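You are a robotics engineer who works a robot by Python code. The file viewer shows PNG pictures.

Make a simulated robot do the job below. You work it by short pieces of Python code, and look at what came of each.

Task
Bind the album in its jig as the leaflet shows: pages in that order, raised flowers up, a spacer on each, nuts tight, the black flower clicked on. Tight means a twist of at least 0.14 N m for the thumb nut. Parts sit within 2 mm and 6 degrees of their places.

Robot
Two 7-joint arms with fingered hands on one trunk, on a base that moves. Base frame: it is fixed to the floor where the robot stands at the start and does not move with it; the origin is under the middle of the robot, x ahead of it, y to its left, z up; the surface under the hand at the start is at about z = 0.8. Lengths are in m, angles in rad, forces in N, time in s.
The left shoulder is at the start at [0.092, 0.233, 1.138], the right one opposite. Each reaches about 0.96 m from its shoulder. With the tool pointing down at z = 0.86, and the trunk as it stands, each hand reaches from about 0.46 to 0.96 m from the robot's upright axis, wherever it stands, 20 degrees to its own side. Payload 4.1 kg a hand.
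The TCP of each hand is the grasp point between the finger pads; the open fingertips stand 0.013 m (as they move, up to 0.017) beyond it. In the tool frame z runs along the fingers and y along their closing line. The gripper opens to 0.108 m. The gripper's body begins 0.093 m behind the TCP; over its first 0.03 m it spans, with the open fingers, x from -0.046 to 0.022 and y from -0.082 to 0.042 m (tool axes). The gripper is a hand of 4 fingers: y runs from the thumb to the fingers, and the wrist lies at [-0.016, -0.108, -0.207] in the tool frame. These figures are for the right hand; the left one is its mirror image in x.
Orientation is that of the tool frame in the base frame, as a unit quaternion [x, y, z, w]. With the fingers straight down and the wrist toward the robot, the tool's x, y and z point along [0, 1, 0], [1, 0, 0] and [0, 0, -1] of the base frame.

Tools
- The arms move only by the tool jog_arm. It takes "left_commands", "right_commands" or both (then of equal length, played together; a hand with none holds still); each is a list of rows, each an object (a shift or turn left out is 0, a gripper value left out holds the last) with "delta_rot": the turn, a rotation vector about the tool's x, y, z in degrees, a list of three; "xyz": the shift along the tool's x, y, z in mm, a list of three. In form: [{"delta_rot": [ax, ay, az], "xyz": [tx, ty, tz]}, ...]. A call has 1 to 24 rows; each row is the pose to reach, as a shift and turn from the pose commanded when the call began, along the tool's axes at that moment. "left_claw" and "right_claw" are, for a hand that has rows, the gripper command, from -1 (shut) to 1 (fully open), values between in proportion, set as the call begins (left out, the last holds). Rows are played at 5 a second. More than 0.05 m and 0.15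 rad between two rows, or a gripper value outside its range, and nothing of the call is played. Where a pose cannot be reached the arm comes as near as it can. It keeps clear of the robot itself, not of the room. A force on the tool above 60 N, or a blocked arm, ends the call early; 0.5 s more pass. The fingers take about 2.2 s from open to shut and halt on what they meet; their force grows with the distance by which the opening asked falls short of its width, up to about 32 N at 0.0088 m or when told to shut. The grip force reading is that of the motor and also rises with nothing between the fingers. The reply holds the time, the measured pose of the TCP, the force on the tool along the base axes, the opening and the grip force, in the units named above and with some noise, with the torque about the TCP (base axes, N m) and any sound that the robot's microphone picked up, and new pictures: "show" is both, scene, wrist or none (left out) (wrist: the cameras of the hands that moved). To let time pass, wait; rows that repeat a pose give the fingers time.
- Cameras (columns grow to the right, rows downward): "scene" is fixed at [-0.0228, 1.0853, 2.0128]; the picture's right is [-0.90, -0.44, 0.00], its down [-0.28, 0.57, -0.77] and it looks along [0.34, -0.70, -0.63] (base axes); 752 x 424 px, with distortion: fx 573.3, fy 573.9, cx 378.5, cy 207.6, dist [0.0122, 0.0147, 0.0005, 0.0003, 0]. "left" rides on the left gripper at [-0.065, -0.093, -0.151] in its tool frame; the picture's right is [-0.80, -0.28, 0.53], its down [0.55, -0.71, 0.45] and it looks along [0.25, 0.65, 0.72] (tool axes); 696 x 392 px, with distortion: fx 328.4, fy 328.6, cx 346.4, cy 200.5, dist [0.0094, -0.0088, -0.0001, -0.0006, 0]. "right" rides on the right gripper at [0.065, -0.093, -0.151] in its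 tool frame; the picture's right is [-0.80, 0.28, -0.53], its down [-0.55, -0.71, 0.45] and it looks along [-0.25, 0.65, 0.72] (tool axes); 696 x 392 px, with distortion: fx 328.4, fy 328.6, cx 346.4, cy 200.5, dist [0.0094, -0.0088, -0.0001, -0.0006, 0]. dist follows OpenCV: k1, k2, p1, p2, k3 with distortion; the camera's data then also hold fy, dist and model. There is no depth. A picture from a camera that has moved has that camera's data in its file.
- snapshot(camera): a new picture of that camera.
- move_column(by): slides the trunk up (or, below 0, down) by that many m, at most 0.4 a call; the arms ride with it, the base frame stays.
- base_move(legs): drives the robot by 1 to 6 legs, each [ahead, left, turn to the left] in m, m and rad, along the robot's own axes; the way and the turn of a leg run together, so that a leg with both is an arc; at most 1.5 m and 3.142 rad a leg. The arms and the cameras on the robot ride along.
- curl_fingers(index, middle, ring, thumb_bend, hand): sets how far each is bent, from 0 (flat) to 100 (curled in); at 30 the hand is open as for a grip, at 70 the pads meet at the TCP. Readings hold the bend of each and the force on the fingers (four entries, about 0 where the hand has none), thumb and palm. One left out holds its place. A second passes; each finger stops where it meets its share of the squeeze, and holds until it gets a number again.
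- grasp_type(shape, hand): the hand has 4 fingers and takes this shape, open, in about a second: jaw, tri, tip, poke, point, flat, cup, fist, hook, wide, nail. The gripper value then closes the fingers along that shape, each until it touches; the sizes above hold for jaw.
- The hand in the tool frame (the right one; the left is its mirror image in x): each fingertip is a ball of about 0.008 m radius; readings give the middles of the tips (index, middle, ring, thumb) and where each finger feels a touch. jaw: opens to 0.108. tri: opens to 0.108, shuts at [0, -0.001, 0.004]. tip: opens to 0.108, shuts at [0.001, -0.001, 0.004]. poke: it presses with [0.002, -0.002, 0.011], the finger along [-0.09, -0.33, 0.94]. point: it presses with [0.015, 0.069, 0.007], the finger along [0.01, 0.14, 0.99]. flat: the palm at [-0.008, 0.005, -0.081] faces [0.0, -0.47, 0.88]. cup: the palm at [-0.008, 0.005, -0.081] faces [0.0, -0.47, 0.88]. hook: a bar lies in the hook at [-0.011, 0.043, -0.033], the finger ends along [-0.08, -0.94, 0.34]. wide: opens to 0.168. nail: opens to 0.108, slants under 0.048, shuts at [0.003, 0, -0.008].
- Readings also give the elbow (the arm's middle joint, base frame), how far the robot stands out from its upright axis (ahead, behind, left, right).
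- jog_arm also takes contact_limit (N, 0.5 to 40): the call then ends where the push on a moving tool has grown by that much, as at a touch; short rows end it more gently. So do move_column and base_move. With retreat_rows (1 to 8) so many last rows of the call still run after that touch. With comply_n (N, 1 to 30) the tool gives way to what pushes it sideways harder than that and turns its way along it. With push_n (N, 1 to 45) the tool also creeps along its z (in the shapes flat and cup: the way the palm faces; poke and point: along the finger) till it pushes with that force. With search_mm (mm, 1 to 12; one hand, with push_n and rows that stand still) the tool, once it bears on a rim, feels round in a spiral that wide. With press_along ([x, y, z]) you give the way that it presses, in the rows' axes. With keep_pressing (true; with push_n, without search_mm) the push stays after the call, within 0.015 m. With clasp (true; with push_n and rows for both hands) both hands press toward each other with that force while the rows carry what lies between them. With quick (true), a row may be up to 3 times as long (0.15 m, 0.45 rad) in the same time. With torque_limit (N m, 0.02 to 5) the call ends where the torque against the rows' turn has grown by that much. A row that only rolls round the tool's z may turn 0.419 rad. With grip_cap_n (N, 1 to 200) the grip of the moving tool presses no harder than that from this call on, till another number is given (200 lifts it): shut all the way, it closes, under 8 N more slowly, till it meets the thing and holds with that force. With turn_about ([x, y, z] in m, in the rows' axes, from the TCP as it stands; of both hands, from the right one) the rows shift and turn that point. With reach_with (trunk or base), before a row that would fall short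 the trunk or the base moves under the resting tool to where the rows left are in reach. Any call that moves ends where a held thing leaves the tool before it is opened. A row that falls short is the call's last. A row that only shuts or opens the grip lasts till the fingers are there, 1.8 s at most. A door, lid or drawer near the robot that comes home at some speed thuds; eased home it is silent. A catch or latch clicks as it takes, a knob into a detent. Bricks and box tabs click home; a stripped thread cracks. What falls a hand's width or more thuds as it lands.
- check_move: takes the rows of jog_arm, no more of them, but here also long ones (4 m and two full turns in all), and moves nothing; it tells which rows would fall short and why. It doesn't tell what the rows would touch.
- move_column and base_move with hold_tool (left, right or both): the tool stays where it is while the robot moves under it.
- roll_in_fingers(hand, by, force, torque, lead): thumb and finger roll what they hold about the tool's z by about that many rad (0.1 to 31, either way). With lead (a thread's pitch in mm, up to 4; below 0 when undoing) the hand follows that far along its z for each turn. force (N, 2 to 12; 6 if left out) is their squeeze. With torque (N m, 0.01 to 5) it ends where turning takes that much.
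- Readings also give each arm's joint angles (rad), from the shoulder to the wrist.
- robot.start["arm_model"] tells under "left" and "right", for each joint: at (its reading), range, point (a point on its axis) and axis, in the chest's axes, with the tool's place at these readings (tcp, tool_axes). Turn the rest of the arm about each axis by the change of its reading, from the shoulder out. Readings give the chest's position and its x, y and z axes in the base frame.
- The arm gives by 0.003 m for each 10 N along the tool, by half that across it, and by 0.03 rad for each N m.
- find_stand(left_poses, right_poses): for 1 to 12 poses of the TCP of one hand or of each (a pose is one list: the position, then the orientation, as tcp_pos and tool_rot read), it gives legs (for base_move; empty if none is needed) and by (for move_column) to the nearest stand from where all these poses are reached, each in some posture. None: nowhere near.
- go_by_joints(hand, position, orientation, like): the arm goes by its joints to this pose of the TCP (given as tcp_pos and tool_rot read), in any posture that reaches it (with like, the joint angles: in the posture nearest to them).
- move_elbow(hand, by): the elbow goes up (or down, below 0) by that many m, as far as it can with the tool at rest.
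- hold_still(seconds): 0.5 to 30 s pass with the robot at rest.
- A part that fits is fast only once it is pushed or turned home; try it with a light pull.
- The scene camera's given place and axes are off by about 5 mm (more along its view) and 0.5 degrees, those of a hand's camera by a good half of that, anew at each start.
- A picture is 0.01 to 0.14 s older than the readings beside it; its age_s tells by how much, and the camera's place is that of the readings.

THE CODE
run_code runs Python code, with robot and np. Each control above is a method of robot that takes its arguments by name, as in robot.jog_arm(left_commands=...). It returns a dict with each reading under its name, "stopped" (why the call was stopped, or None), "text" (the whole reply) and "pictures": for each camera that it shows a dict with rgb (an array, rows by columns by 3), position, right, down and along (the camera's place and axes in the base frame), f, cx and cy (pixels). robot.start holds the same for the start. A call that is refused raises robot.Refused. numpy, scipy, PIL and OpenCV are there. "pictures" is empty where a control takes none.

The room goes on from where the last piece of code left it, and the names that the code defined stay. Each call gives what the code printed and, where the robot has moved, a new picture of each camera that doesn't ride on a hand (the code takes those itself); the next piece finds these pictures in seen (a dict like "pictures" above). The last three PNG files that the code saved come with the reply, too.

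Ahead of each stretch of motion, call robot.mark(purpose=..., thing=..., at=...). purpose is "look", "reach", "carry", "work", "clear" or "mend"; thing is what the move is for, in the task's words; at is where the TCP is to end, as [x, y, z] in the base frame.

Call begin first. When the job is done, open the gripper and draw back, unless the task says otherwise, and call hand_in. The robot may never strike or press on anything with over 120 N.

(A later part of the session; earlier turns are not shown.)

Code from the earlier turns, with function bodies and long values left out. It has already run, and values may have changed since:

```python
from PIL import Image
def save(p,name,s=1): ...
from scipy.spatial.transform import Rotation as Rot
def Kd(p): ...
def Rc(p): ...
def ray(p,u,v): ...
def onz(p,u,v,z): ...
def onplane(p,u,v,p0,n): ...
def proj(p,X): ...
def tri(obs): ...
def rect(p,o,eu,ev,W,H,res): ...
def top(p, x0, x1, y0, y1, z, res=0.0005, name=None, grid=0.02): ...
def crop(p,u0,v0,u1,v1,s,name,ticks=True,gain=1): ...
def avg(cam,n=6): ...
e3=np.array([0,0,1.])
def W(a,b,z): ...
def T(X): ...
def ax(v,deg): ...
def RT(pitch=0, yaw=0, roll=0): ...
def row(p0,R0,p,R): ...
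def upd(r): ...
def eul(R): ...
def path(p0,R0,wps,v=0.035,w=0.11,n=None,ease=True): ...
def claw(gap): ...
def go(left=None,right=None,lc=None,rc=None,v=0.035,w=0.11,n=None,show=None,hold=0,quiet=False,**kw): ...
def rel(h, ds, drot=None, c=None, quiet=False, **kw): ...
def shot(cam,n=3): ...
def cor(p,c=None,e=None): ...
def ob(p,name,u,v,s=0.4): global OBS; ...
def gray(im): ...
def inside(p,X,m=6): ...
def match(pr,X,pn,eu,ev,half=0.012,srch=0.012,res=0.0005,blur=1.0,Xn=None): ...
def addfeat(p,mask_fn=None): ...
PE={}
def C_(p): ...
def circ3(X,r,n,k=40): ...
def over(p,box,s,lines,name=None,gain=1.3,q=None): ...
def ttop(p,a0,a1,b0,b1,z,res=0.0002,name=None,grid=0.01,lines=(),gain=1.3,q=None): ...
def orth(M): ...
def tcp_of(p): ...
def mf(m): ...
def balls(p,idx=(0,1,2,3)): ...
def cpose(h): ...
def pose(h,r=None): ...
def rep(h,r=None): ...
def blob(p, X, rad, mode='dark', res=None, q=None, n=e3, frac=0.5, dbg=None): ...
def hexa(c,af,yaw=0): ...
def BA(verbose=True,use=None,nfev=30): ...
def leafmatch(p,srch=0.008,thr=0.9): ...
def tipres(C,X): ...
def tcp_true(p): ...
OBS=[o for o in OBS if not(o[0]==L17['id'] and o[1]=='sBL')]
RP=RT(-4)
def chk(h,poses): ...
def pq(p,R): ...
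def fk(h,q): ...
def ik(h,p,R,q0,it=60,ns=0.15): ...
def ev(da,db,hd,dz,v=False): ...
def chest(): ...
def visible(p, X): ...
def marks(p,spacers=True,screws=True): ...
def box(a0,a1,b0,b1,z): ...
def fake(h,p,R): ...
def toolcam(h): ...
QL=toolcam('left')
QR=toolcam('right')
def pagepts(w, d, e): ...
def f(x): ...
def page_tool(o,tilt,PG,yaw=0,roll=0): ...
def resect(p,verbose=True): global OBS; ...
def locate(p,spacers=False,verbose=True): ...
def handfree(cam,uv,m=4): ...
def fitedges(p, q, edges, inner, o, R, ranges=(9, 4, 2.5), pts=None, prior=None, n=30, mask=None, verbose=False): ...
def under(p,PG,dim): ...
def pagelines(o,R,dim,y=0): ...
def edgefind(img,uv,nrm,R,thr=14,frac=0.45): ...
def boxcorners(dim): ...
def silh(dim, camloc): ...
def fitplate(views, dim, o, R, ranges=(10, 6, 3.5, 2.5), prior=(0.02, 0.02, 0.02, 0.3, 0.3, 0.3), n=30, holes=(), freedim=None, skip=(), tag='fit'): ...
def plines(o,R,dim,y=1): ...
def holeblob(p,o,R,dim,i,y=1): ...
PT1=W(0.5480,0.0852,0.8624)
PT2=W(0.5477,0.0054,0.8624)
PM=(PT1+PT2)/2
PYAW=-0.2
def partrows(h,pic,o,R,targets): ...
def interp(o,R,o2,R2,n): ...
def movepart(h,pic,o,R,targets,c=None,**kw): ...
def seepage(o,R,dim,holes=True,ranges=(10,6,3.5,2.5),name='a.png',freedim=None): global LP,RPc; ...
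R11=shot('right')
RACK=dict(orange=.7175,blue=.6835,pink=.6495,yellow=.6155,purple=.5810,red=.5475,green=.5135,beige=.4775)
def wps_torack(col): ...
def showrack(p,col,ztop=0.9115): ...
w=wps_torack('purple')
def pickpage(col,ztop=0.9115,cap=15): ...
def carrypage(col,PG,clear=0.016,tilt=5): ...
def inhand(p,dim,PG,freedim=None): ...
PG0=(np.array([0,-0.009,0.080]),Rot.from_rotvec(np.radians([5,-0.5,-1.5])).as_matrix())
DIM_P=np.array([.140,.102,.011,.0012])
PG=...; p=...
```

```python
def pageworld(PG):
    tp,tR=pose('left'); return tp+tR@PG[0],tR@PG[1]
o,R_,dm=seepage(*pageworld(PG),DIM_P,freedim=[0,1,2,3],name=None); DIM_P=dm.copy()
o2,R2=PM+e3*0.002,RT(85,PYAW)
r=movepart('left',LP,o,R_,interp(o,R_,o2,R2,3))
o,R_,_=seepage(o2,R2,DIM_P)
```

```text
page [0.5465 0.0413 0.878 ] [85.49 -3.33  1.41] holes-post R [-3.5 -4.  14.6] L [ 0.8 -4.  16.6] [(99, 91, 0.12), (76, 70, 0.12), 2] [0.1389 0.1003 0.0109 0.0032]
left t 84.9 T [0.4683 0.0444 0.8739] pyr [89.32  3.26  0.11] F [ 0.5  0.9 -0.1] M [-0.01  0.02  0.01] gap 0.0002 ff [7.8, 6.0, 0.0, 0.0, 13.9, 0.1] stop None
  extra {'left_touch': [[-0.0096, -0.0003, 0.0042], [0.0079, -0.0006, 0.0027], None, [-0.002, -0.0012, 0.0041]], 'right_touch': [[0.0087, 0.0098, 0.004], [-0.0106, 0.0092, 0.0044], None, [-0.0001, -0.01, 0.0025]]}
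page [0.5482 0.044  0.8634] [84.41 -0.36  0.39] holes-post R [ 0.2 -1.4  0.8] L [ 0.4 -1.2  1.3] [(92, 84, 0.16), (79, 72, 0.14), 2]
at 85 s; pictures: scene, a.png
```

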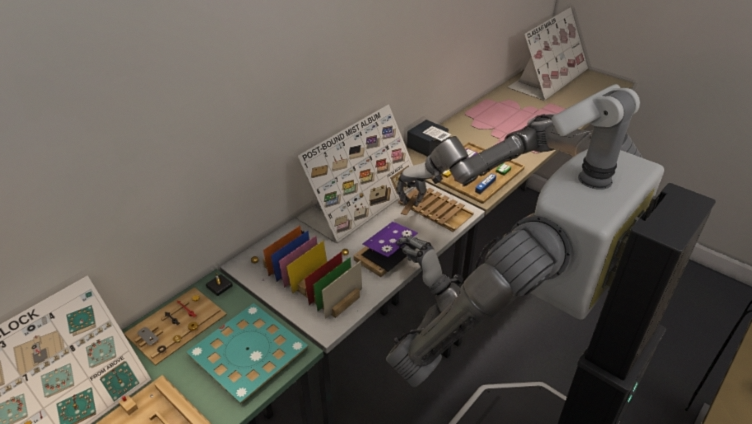

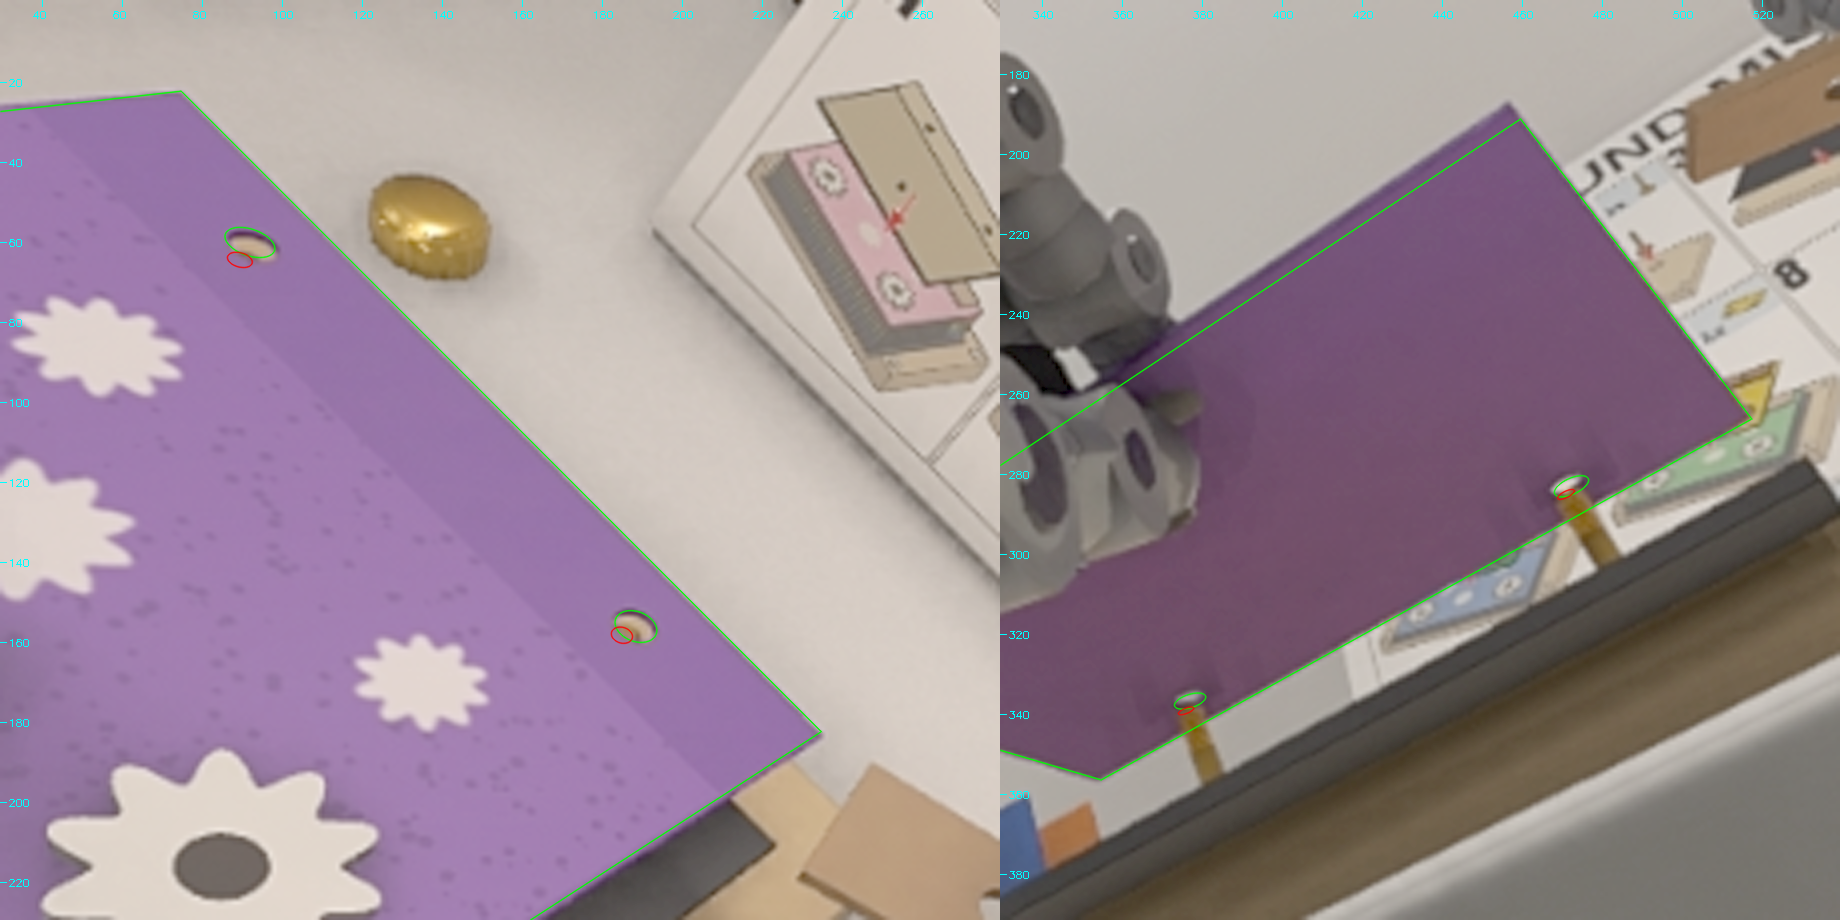

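```python
DIM_P=np.array([.140,.102,.011,.0012])
def holesobs(p,o,R,dm):
    hs=[]
    for i in (0,1):
        b=holeblob(p,o,R,dm,i)
        if b and 0.0055<b[2]<0.0072: hs.append((C_(p),i,1,*b[0],0.1))
    return hs
def offs(o,R): return 'R %s L %s'%((T(o+R@np.array([-.04,0,0])-PT2)*1000).round(1),(T(o+R@np.array([.04,0,0])-PT1)*1000).round(1))
dbg=[]
for i in (0,1): b=blob(RPc,o+R_@np.array([(-.04,.04)[i],.0012,0]),.0065,'any',n=R_[:,1],frac=0.35,dbg=dbg); print(b)
Image.fromarray(np.hstack(dbg)).save('b.png')
oa,Ra,dm,st=fitplate([(RPc,C_(RPc),None)],DIM_P,o,R_); print('right only',T(oa).round(4),eul(Ra),offs(oa,Ra),st)
ob_,Rb_,dm,st=fitplate([(LP,C_(LP),None)],DIM_P,o,R_); print('left only',T(ob_).round(4),eul(Rb_),offs(ob_,Rb_),st)
print([ (x[1]) for x in OBS if x[0]==LP['id']], PE[LP['id']])
a=over(RPc,(0,0,280,310),3,plines(oa,Ra,DIM_P),gain=1.8); b=over(LP,(240,82,540,392),3,plines(ob_,Rb_,DIM_P,0),gain=1.8); Image.fromarray(np.hstack([a,b])).save('a.png')
```

```text
(array([188.18443403, 156.0173145 ]), array([ 0.53142031, -0.13925241,  0.86424986]), np.float64(0.006899856384525597))
(array([92.86487054, 61.08409653]), array([ 0.55293199, -0.0622324 ,  0.86478241]), np.float64(0.006871780779914678))
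right only [0.5493 0.0445 0.864 ] [83.31 -0.3   0.62] R [ 1.4 -0.9  1.1] L [ 1.5 -0.7  2. ] [(79, 79, 0.07)]
left only [0.5488 0.0444 0.8638] [83.97 -0.32  0.34] R [ 0.9 -1.   1.1] L [ 1.  -0.8  1.6] [(94, 92, 0.08)]
['lf16', 'lf36', 'lf37', 'lf40', 'lf47', 'lf49', 'lf52', 'lf54', 'lf57', 'lf60', 'lf62', 'lf64', 'lf69'] [-6.94976126e-04 -1.33727229e-03 -7.05952027e-04 -4.92945217e-04
 -2.85239914e-05  9.73236439e-04]
at 85 s; pictures: b.png, a.png
```

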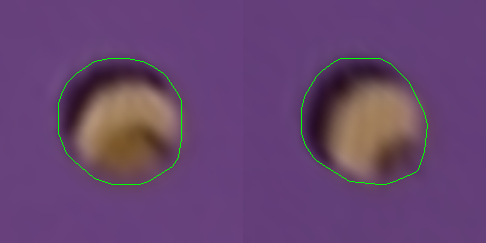

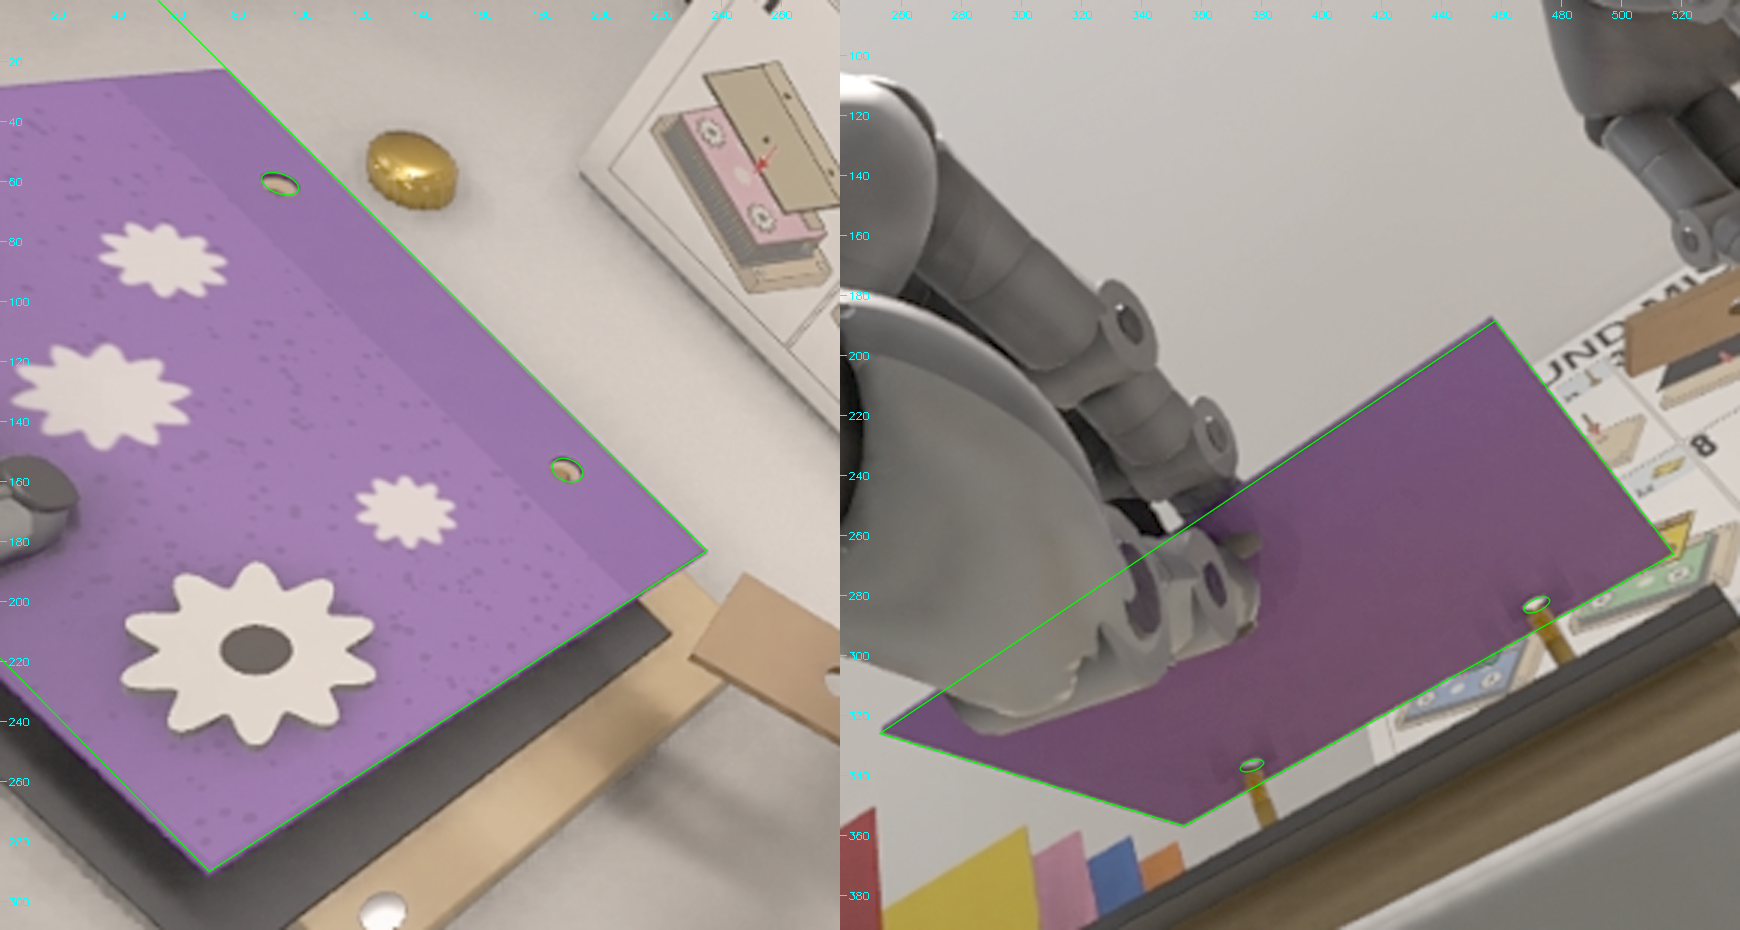

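```python
def seepage(o,R,dim,holes=True,ranges=(10,6,3.5,2.5),name='a.png'):
    global LP,RPc
    LP=locate(shot('left'),verbose=False); RPc=locate(shot('right'),verbose=False)
    ol,Rl,_,sl=fitplate([(LP,C_(LP),None)],dim,o,R,ranges=ranges)
    o,R,_,sr=fitplate([(RPc,C_(RPc),None)],dim,ol,Rl,ranges=(5,3.5,2.5),prior=(.002,.002,.002,.01,.01,.01))
    hs=holesobs(RPc,o,R,dim) if holes else []
    if hs: o,R,_,sr=fitplate([(RPc,C_(RPc),None)],dim,o,R,ranges=(2.5,),holes=hs,prior=(.002,.002,.002,.01,.01,.01))
    print('  left cam',eul(Rl),offs(ol,Rl),sl,'\n  right cam',eul(R),offs(o,R),sr,len(hs))
    posts=[(circ3(PT1,.0015,e3),(255,0,0)),(circ3(PT2,.0015,e3),(255,0,0))]
    a=over(RPc,(30,0,280,230),4,plines(o,R,dim)+posts,gain=1.5); b=over(LP,(330,162,540,392),4,plines(ol,Rl,dim,0)+posts,gain=1.5)
    if name: Image.fromarray(np.hstack([a,b])).save(name)
    return 0.6*o+0.4*ol,orth(0.5*(R+Rl))
def thread(o,R,dim,depth=0.014,tilt=10):
    t0=90-eul(R)[0]
    o0,R0_=PM+e3*min(0.001,o[2]-PM[2]),RT(90-t0,PYAW); o1,R1=PM-e3*0.003,RT(90-t0-0.5,PYAW); o2,R2=PM-e3*depth,RT(90-tilt,PYAW)
    r=movepart('left',LP,o,R,[(o0,R0_),(o1,R1)]+interp(o1,R1,o2,R2,3),contact_limit=6)
    return seepage(o2,R2,dim,holes=False)
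o,R_=thread(0.5*(oa+ob_),orth(Ra+Rb_),DIM_P)
```

```text
left t 86.4 T [0.4679 0.0434 0.8619] pyr [ 8.563e+01  3.340e+00 -3.000e-02] F [-0.4  0.4  0.2] M [-0.01 -0.02  0.01] gap 0.0002 ff [7.6, 6.1, 0.1, 0.1, 13.9, 0.0] stop None
  extra {'left_touch': [[-0.0099, 0.0001, 0.0034], [0.0088, 0.0007, 0.0029], None, [-0.0017, -0.0008, 0.0039]], 'right_touch': [[0.009, 0.0082, 0.004], [-0.0097, 0.0099, 0.0036], None, [0.0005, -0.0105, 0.0036]]}
  left cam [ 8.042e+01 -3.300e-01  3.000e-02] R [  0.1  -1.  -14.4] L [  0.2  -0.8 -14.4] [(60, 58, 0.07)] 
  right cam [79.93 -0.24  0.29] R [  0.6  -0.9 -14.3] L [  0.6  -0.7 -13.9] [(80, 80, 0.08)] 0
at 86 s; pictures: scene, a.png
```

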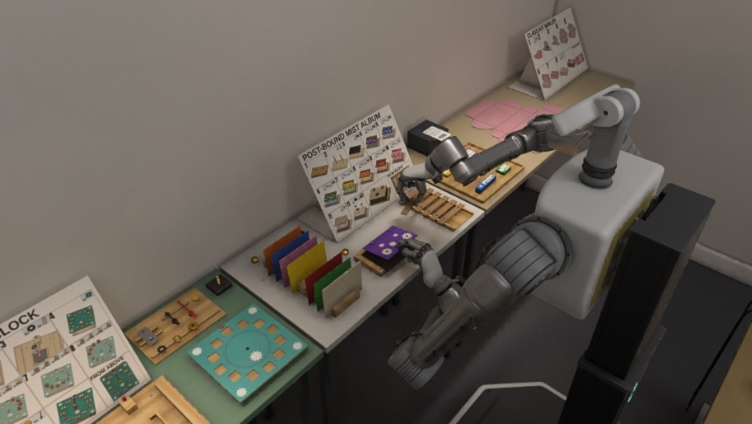

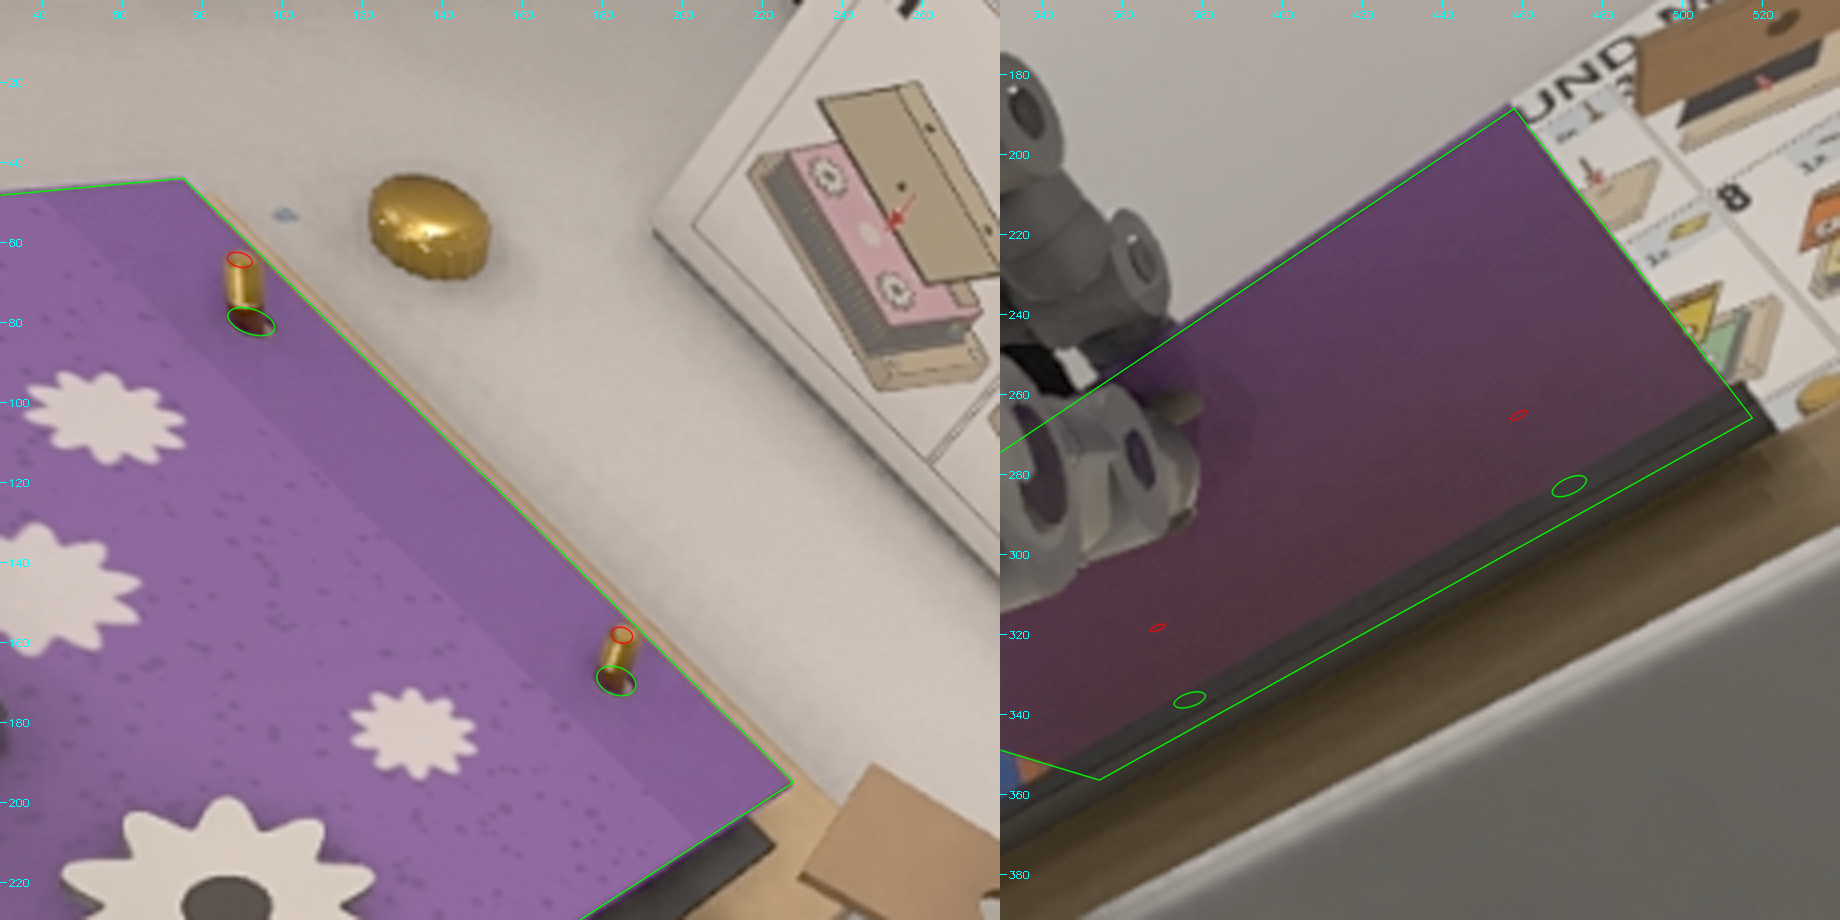

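```python
def releasepage(col,gap=0.0085):
    robot.mark(purpose='clear',thing=col+' page',at=list(W(0.42,0.055,0.895)))
    return rel('left',[(0,0,0),(0,0,0),(0,0,0),(-0.006,0,-0.002),(-0.016,0,-0.002),(-0.028,0,0.001),(-0.040,0.004,0.014),(-0.044,0.008,0.03)],c=claw(gap))
r=releasepage('purple')
RA=locate(shot('right')); LA=locate(shot('left'))
DIM_S=np.array([.130,.0197,.00985,.0026])
# spacer frame like the page's: X left, Y up, Z far
SG0=(np.array([0,0,0.005]),np.array([[1,0,0],[0,0,1],[0,-1,0.]]))
def spacer_inhand(p,SG=None,name=None):
    o,R=SG or SG0
    b=blob(p,o+R@np.array([.04,DIM_S[3],0]),.0075,'any',q=QR,n=R[:,1],frac=0.35)
    return b
tp,tR=tcp_true(RA); ow,Rw=tp+tR@SG0[0],tR@SG0[1]
o,R_,dm,st=fitplate([(RA,C_(RA),None)],DIM_S,ow,Rw,ranges=(6,4,2.5),prior=(.005,.0007,.005,.03,.1,.02),n=60); print(st,(tR.T@(o-tp)*1000).round(1),eul(R_))
a=over(RA,(0,0,400,392),2.4,plines(o,R_,DIM_S)); b=over(LA,(330,0,696,392),2.4,plines(o,R_,DIM_S,0))
Image.fromarray(np.hstack([a,b])).save('a.png')
over(RA,(220,175,370,290),9,plines(o,R_,DIM_S),'b.png')
```

```text
left t 89.4 T [0.424  0.051  0.8945] pyr [85.59  3.36 -0.09] F [-0.4 -0.5  0.5] M [ 0.02  0.03 -0.02] gap 0.0068 ff [0.0, 0.0, 0.0, 0.0, 0.1, 0.1] stop None
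  extra {'right_touch': [[0.0085, 0.009, 0.0046], [-0.0094, 0.0101, 0.0036], None, [-0.0003, -0.0095, 0.0026]]}
resect right 26 rms 0.13 [ 0.8 -0.4  0.8] [ 0.    0.04 -0.01]
resect left 29 rms 0.11 [-1.7 -0.1  0.3] [-0.01 -0.05  0.01]
[(103, 98, 0.06)] [-0.6 -1.   5. ] [82.49 16.29 -0.25]
at 89 s; pictures: scene, a.png, b.png
```

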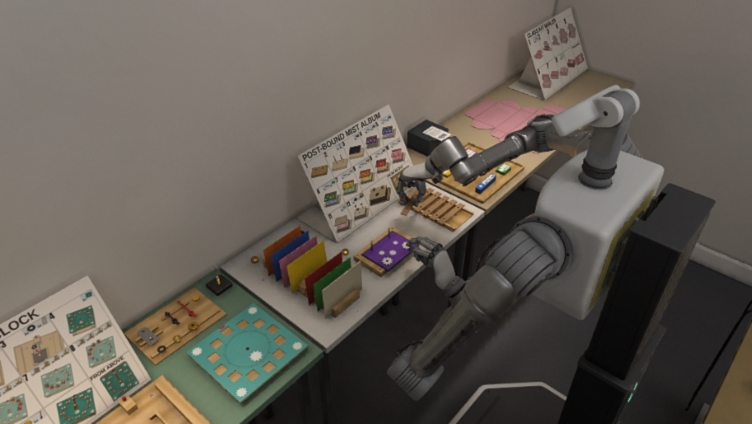

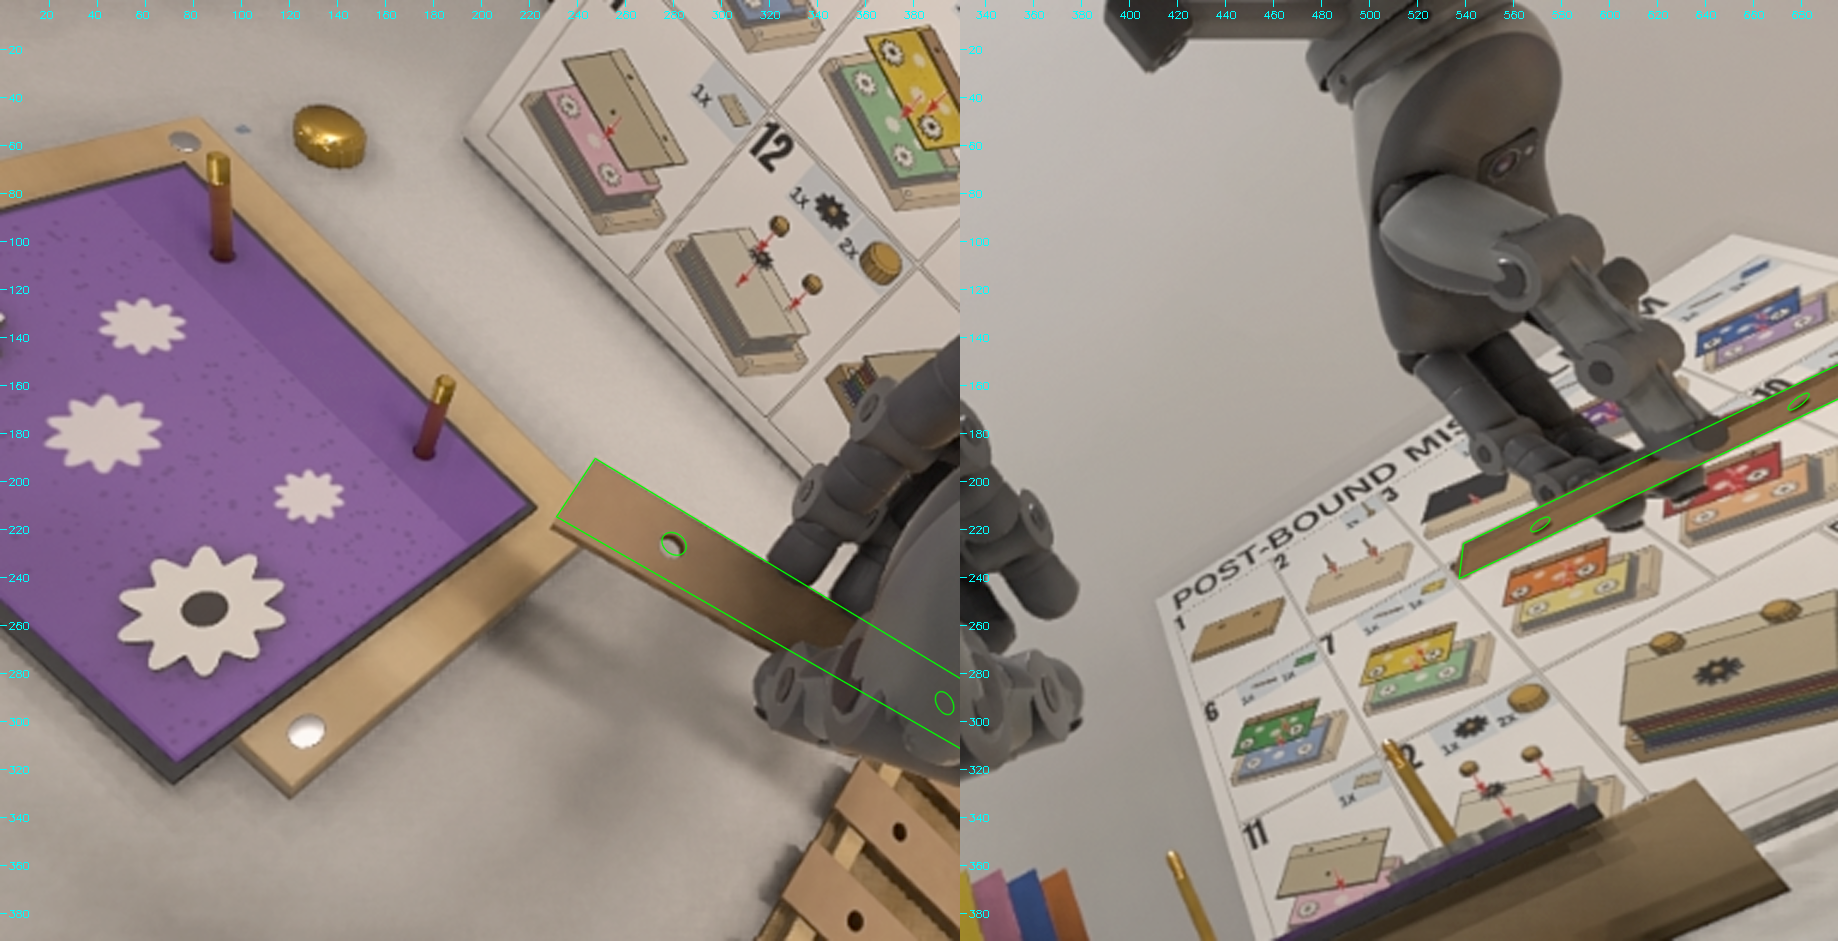

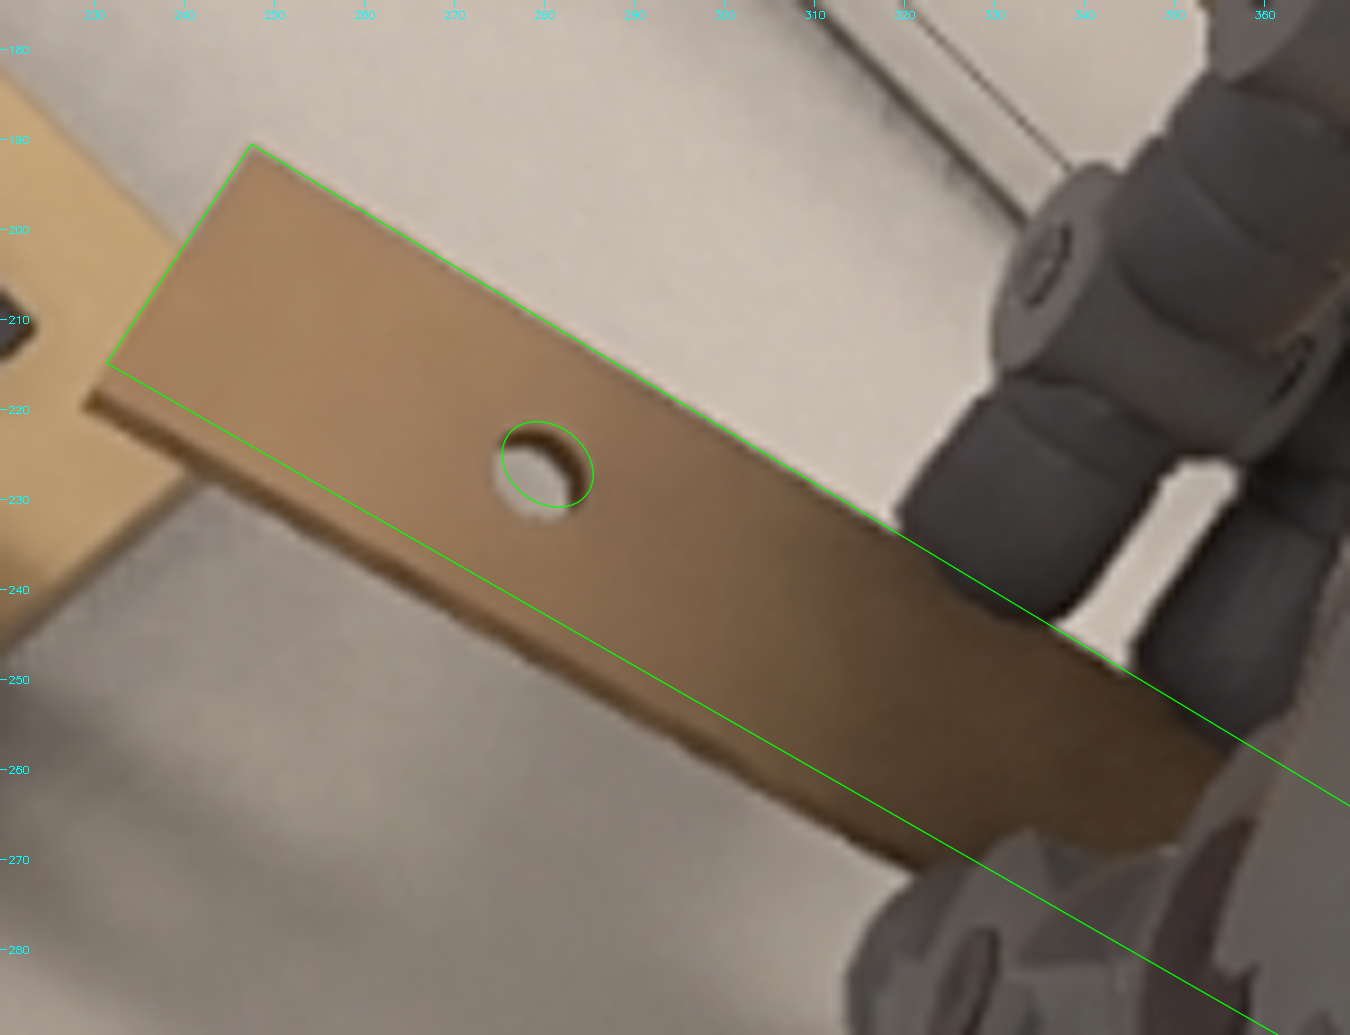

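```python
_silh=silh
def silh(dim,camloc):
    if dim[1]<0.03 and camloc[1]>0:
        c=boxcorners(dim)[1]; return [(c[i],c[(i+1)%4]) for i in range(4)]
    return _silh(dim,camloc)
DIM_S=np.array([.130,.020,.010,.0026])
def seespacer(p,SG=None,left=None):
    tp,tR=tcp_true(p); SG=SG or SG0; ow,Rw=tp+tR@SG[0],tR@SG[1]; v=[(p,C_(p),None)]; pr=(.005,.0005,.005,.02,.1,.01)
    o,R,dm,st=fitplate(v,DIM_S,ow,Rw,ranges=(7,4,2.5),prior=pr,n=60)
    b=holeblob(p,o,R,DIM_S,1); hs=[(C_(p),1,1,*b[0],0.15)] if b and 0.0055<b[2]<0.0072 else []
    if left is not None: v.append((left,C_(left),None))
    o,R,dm,st=fitplate(v,DIM_S,o,R,ranges=(2.5,2.5),prior=pr,n=60,holes=hs)
    SG=(tR.T@(o-tp),tR.T@R); print('spacer in hand',(SG[0]*1000).round(1),np.degrees(Rot.from_matrix(SG0[1].T@SG[1]).as_rotvec()).round(2),st,len(hs),'| world',eul(R),offs(o,R))
    return o,R,SG
o,R_,SG=seespacer(RA); oj,Rj,SGj=seespacer(RA,SG,LA)
a=over(RA,(220,175,370,290),6,plines(o,R_,DIM_S)); b=over(LA,(525,140,696,255),6,plines(o,R_,DIM_S,0)+[(l,(255,0,0)) for l in plines(oj,Rj,DIM_S,0)])
Image.fromarray(np.hstack([a,b])).save('a.png')
```

```text
spacer in hand [-0.6 -1.5  5.2] [ 1.36  1.13 -0.79] [(99, 99, 0.04)] 1 | world [88.69 16.28 -0.29] R [  13.4 -149.6   31.7] L [  -9.3 -152.6   31.3]
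spacer in hand [-0.6 -0.9  6.2] [ 1.47  1.14 -0.8 ] [(101, 101, 0.07), (146, 124, 0.18)] 1 | world [88.59 16.29 -0.3 ] R [  14.  -149.4   30.7] L [  -8.8 -152.4   30.3]
at 89 s; pictures: a.png
```

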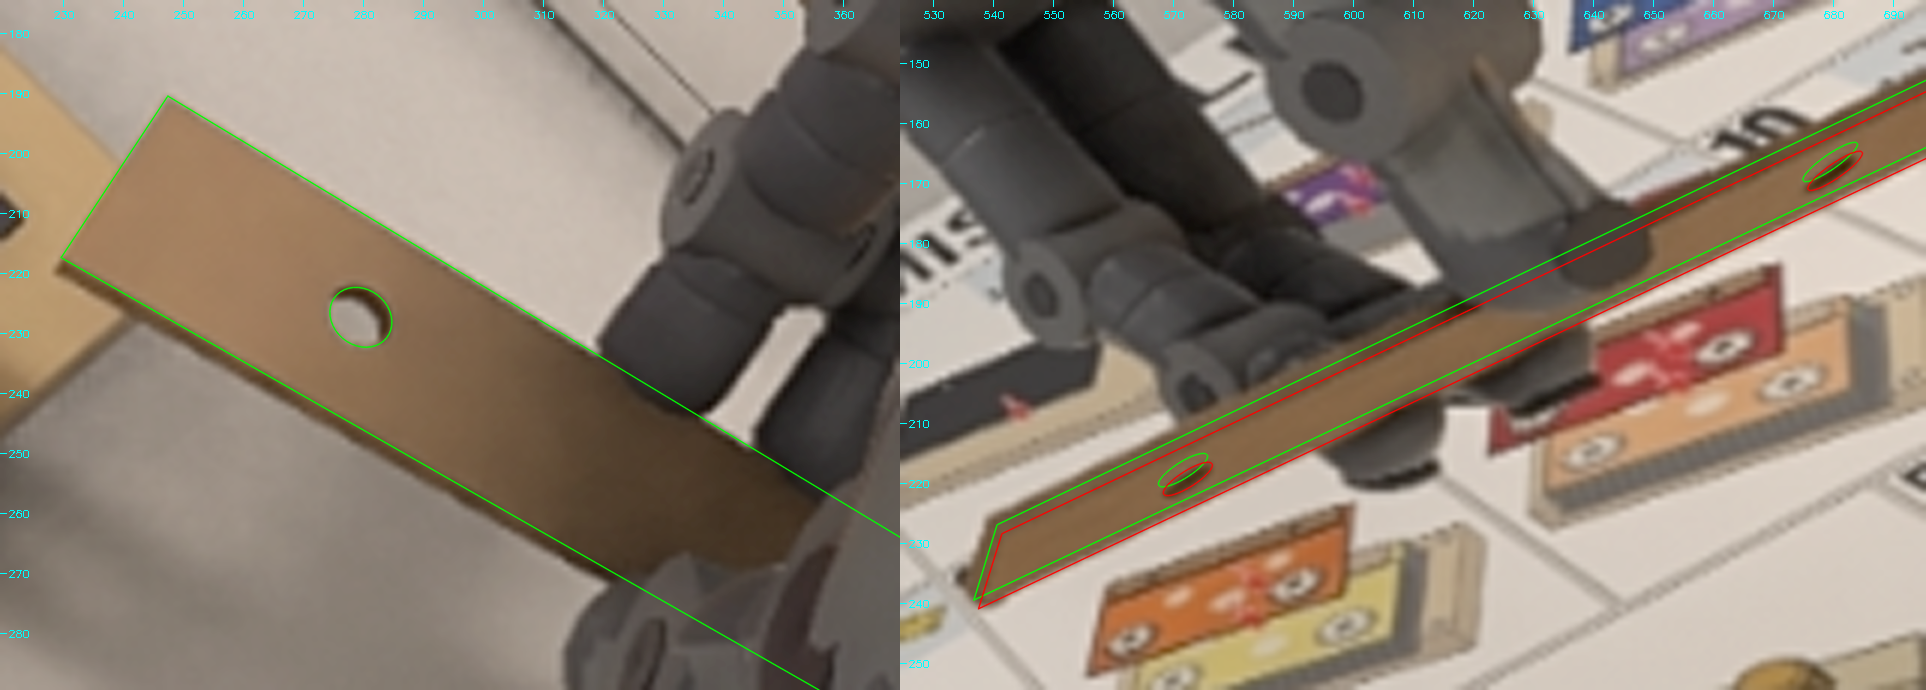

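```python
SG0=(np.array([0,0,0.006]),SG0[1]); SG=SGj
RSP=RT(90,PYAW)
def spacer_to(SG,clear=0.004,left=None,lc=None):
    R=RSP@SG[1].T; pt=PM+e3*clear-R@SG[0]
    robot.mark(purpose='carry',thing='spacer',at=list(pt-e3*0.03))
    return go(right=[(pt+W(0,-0.03,0.016),ax(e3,2)@R),(pt,R)],left=left,lc=lc,v=0.03)
def lookspacer(SG,useleft=False):
    global RA,LA
    RA=locate(shot('right'),verbose=True); LA=locate(shot('left'),verbose=False) if useleft else None
    o,R,SG=seespacer(RA,SG,LA)
    posts=[(circ3(PT1,.0015,e3),(255,0,0)),(circ3(PT2,.0015,e3),(255,0,0))]
    a=over(RA,(200,160,400,320),5,plines(o,R,DIM_S)+posts)
    if useleft: a=np.hstack([a,over(LA,(390,232,590,392),5,plines(o,R,DIM_S,0)+posts)])
    Image.fromarray(a).save('a.png'); return o,R,SG
r=spacer_to(SG); o,R_,SG=lookspacer(SG,True)
```

```text
right t 91.4 T [0.546  0.0437 0.8693] pyr [ 1.53 -1.6   0.51] F [ 0.1 -0.6  0.2] M [-0.   -0.02 -0.04] gap 0.0162 ff [4.5, 3.7, 0.0, 0.0, 8.2, 0.0] stop None
  extra {'right_touch': [[0.0095, 0.0092, 0.0042], [-0.0098, 0.0101, 0.0042], None, [0.0007, -0.0109, 0.0032]]}
resect right 16 rms 0.13 [ 3.  -0.1  1.3] [-0.03  0.06  0.05]
spacer in hand [-0.5 -1.   6.1] [ 1.26  1.69 -0.83] [(101, 101, 0.1), (223, 185, 0.09)] 1 | world [90.25  0.15 -0.33] R [ 0.6 -2.1  2.1] L [ 0.  -1.9  1.7]
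at 91 s; pictures: scene, a.png
```

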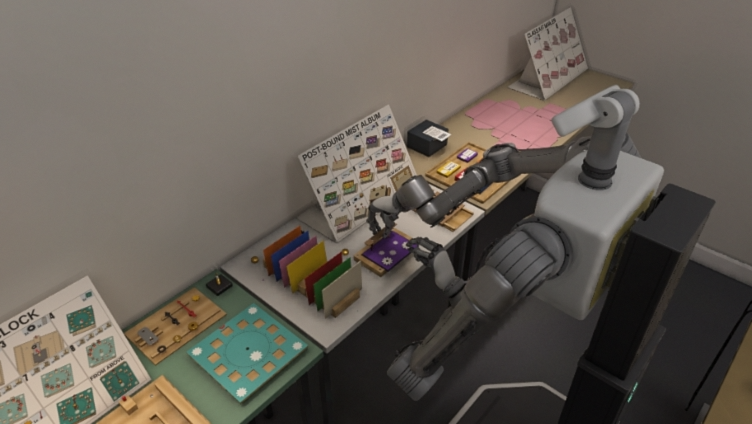

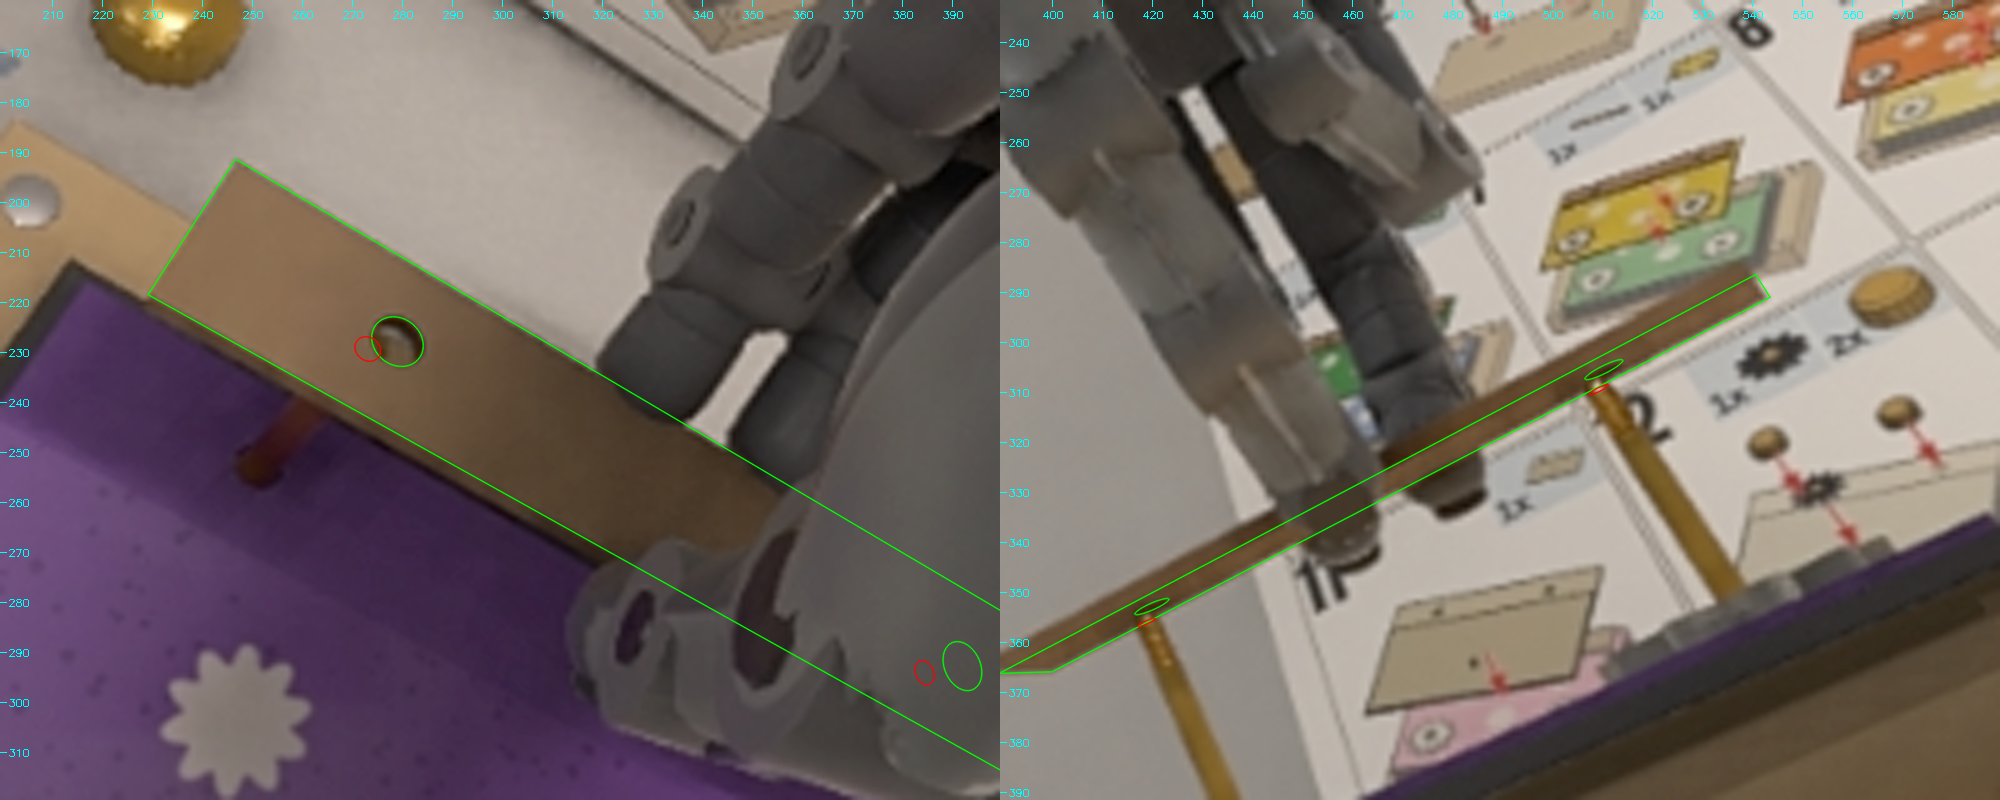

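```python
PT1=W(0.5482,0.0848,0.8626); PT2=W(0.5479,0.0050,0.8626); PM=(PT1+PT2)/2
def spacer_down(o,R,zstack):
    z1=zstack+0.0075-PM[2]
    tg=[(PM+e3*min(0.0015,o[2]-PM[2]),RSP),(PM+e3*0.0005,RSP),(PM-e3*0.003,RSP)]
    n=max(1,int(np.ceil((-0.003-z1)/0.005))); tg+=[(PM+e3*(-0.003+(z1+0.003)*(i+1)/n),RSP) for i in range(n)]
    return movepart('right',RA,o,R,tg,contact_limit=3)
r=spacer_down(o,R_,0.8236); o,R_,SG=lookspacer(SG,True)
```

```text
right t 93.1 T [0.5486 0.0449 0.8608] pyr [ 1.11 -1.86  0.7 ] F [1.3 0.1 0.9] M [-0.    0.01  0.01] gap 0.0148 ff [4.5, 3.3, 0.0, 0.0, 7.6, 0.1] stop stopped in row 6 (right hand): the force on the tool changed by as much as was asked; the commanded pose now lies on the row's line, as far along as the tool got
  extra {'right_touch': [[0.008, 0.0089, 0.0045], [-0.0086, 0.0099, 0.0037], None, [0.0003, -0.0113, 0.0027]], 'stopped in row 6 (right hand)': "the force on the tool changed by as much as was asked; the commanded pose now lies on the row's line, as far along as the tool got"}
resect right 17 rms 0.13 [ 0.4 -0.9  0.5] [ 0.01  0.07 -0.13]
spacer in hand [-0.7 -1.1  5.7] [ 1.24  2.03 -0.81] [(102, 101, 0.09), (220, 194, 0.15)] 0 | world [89.87  0.1   0.  ] R [-0.  -1.4 -7.2] L [-0.5 -1.2 -7.2]
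at 93 s; pictures: scene, a.png
```

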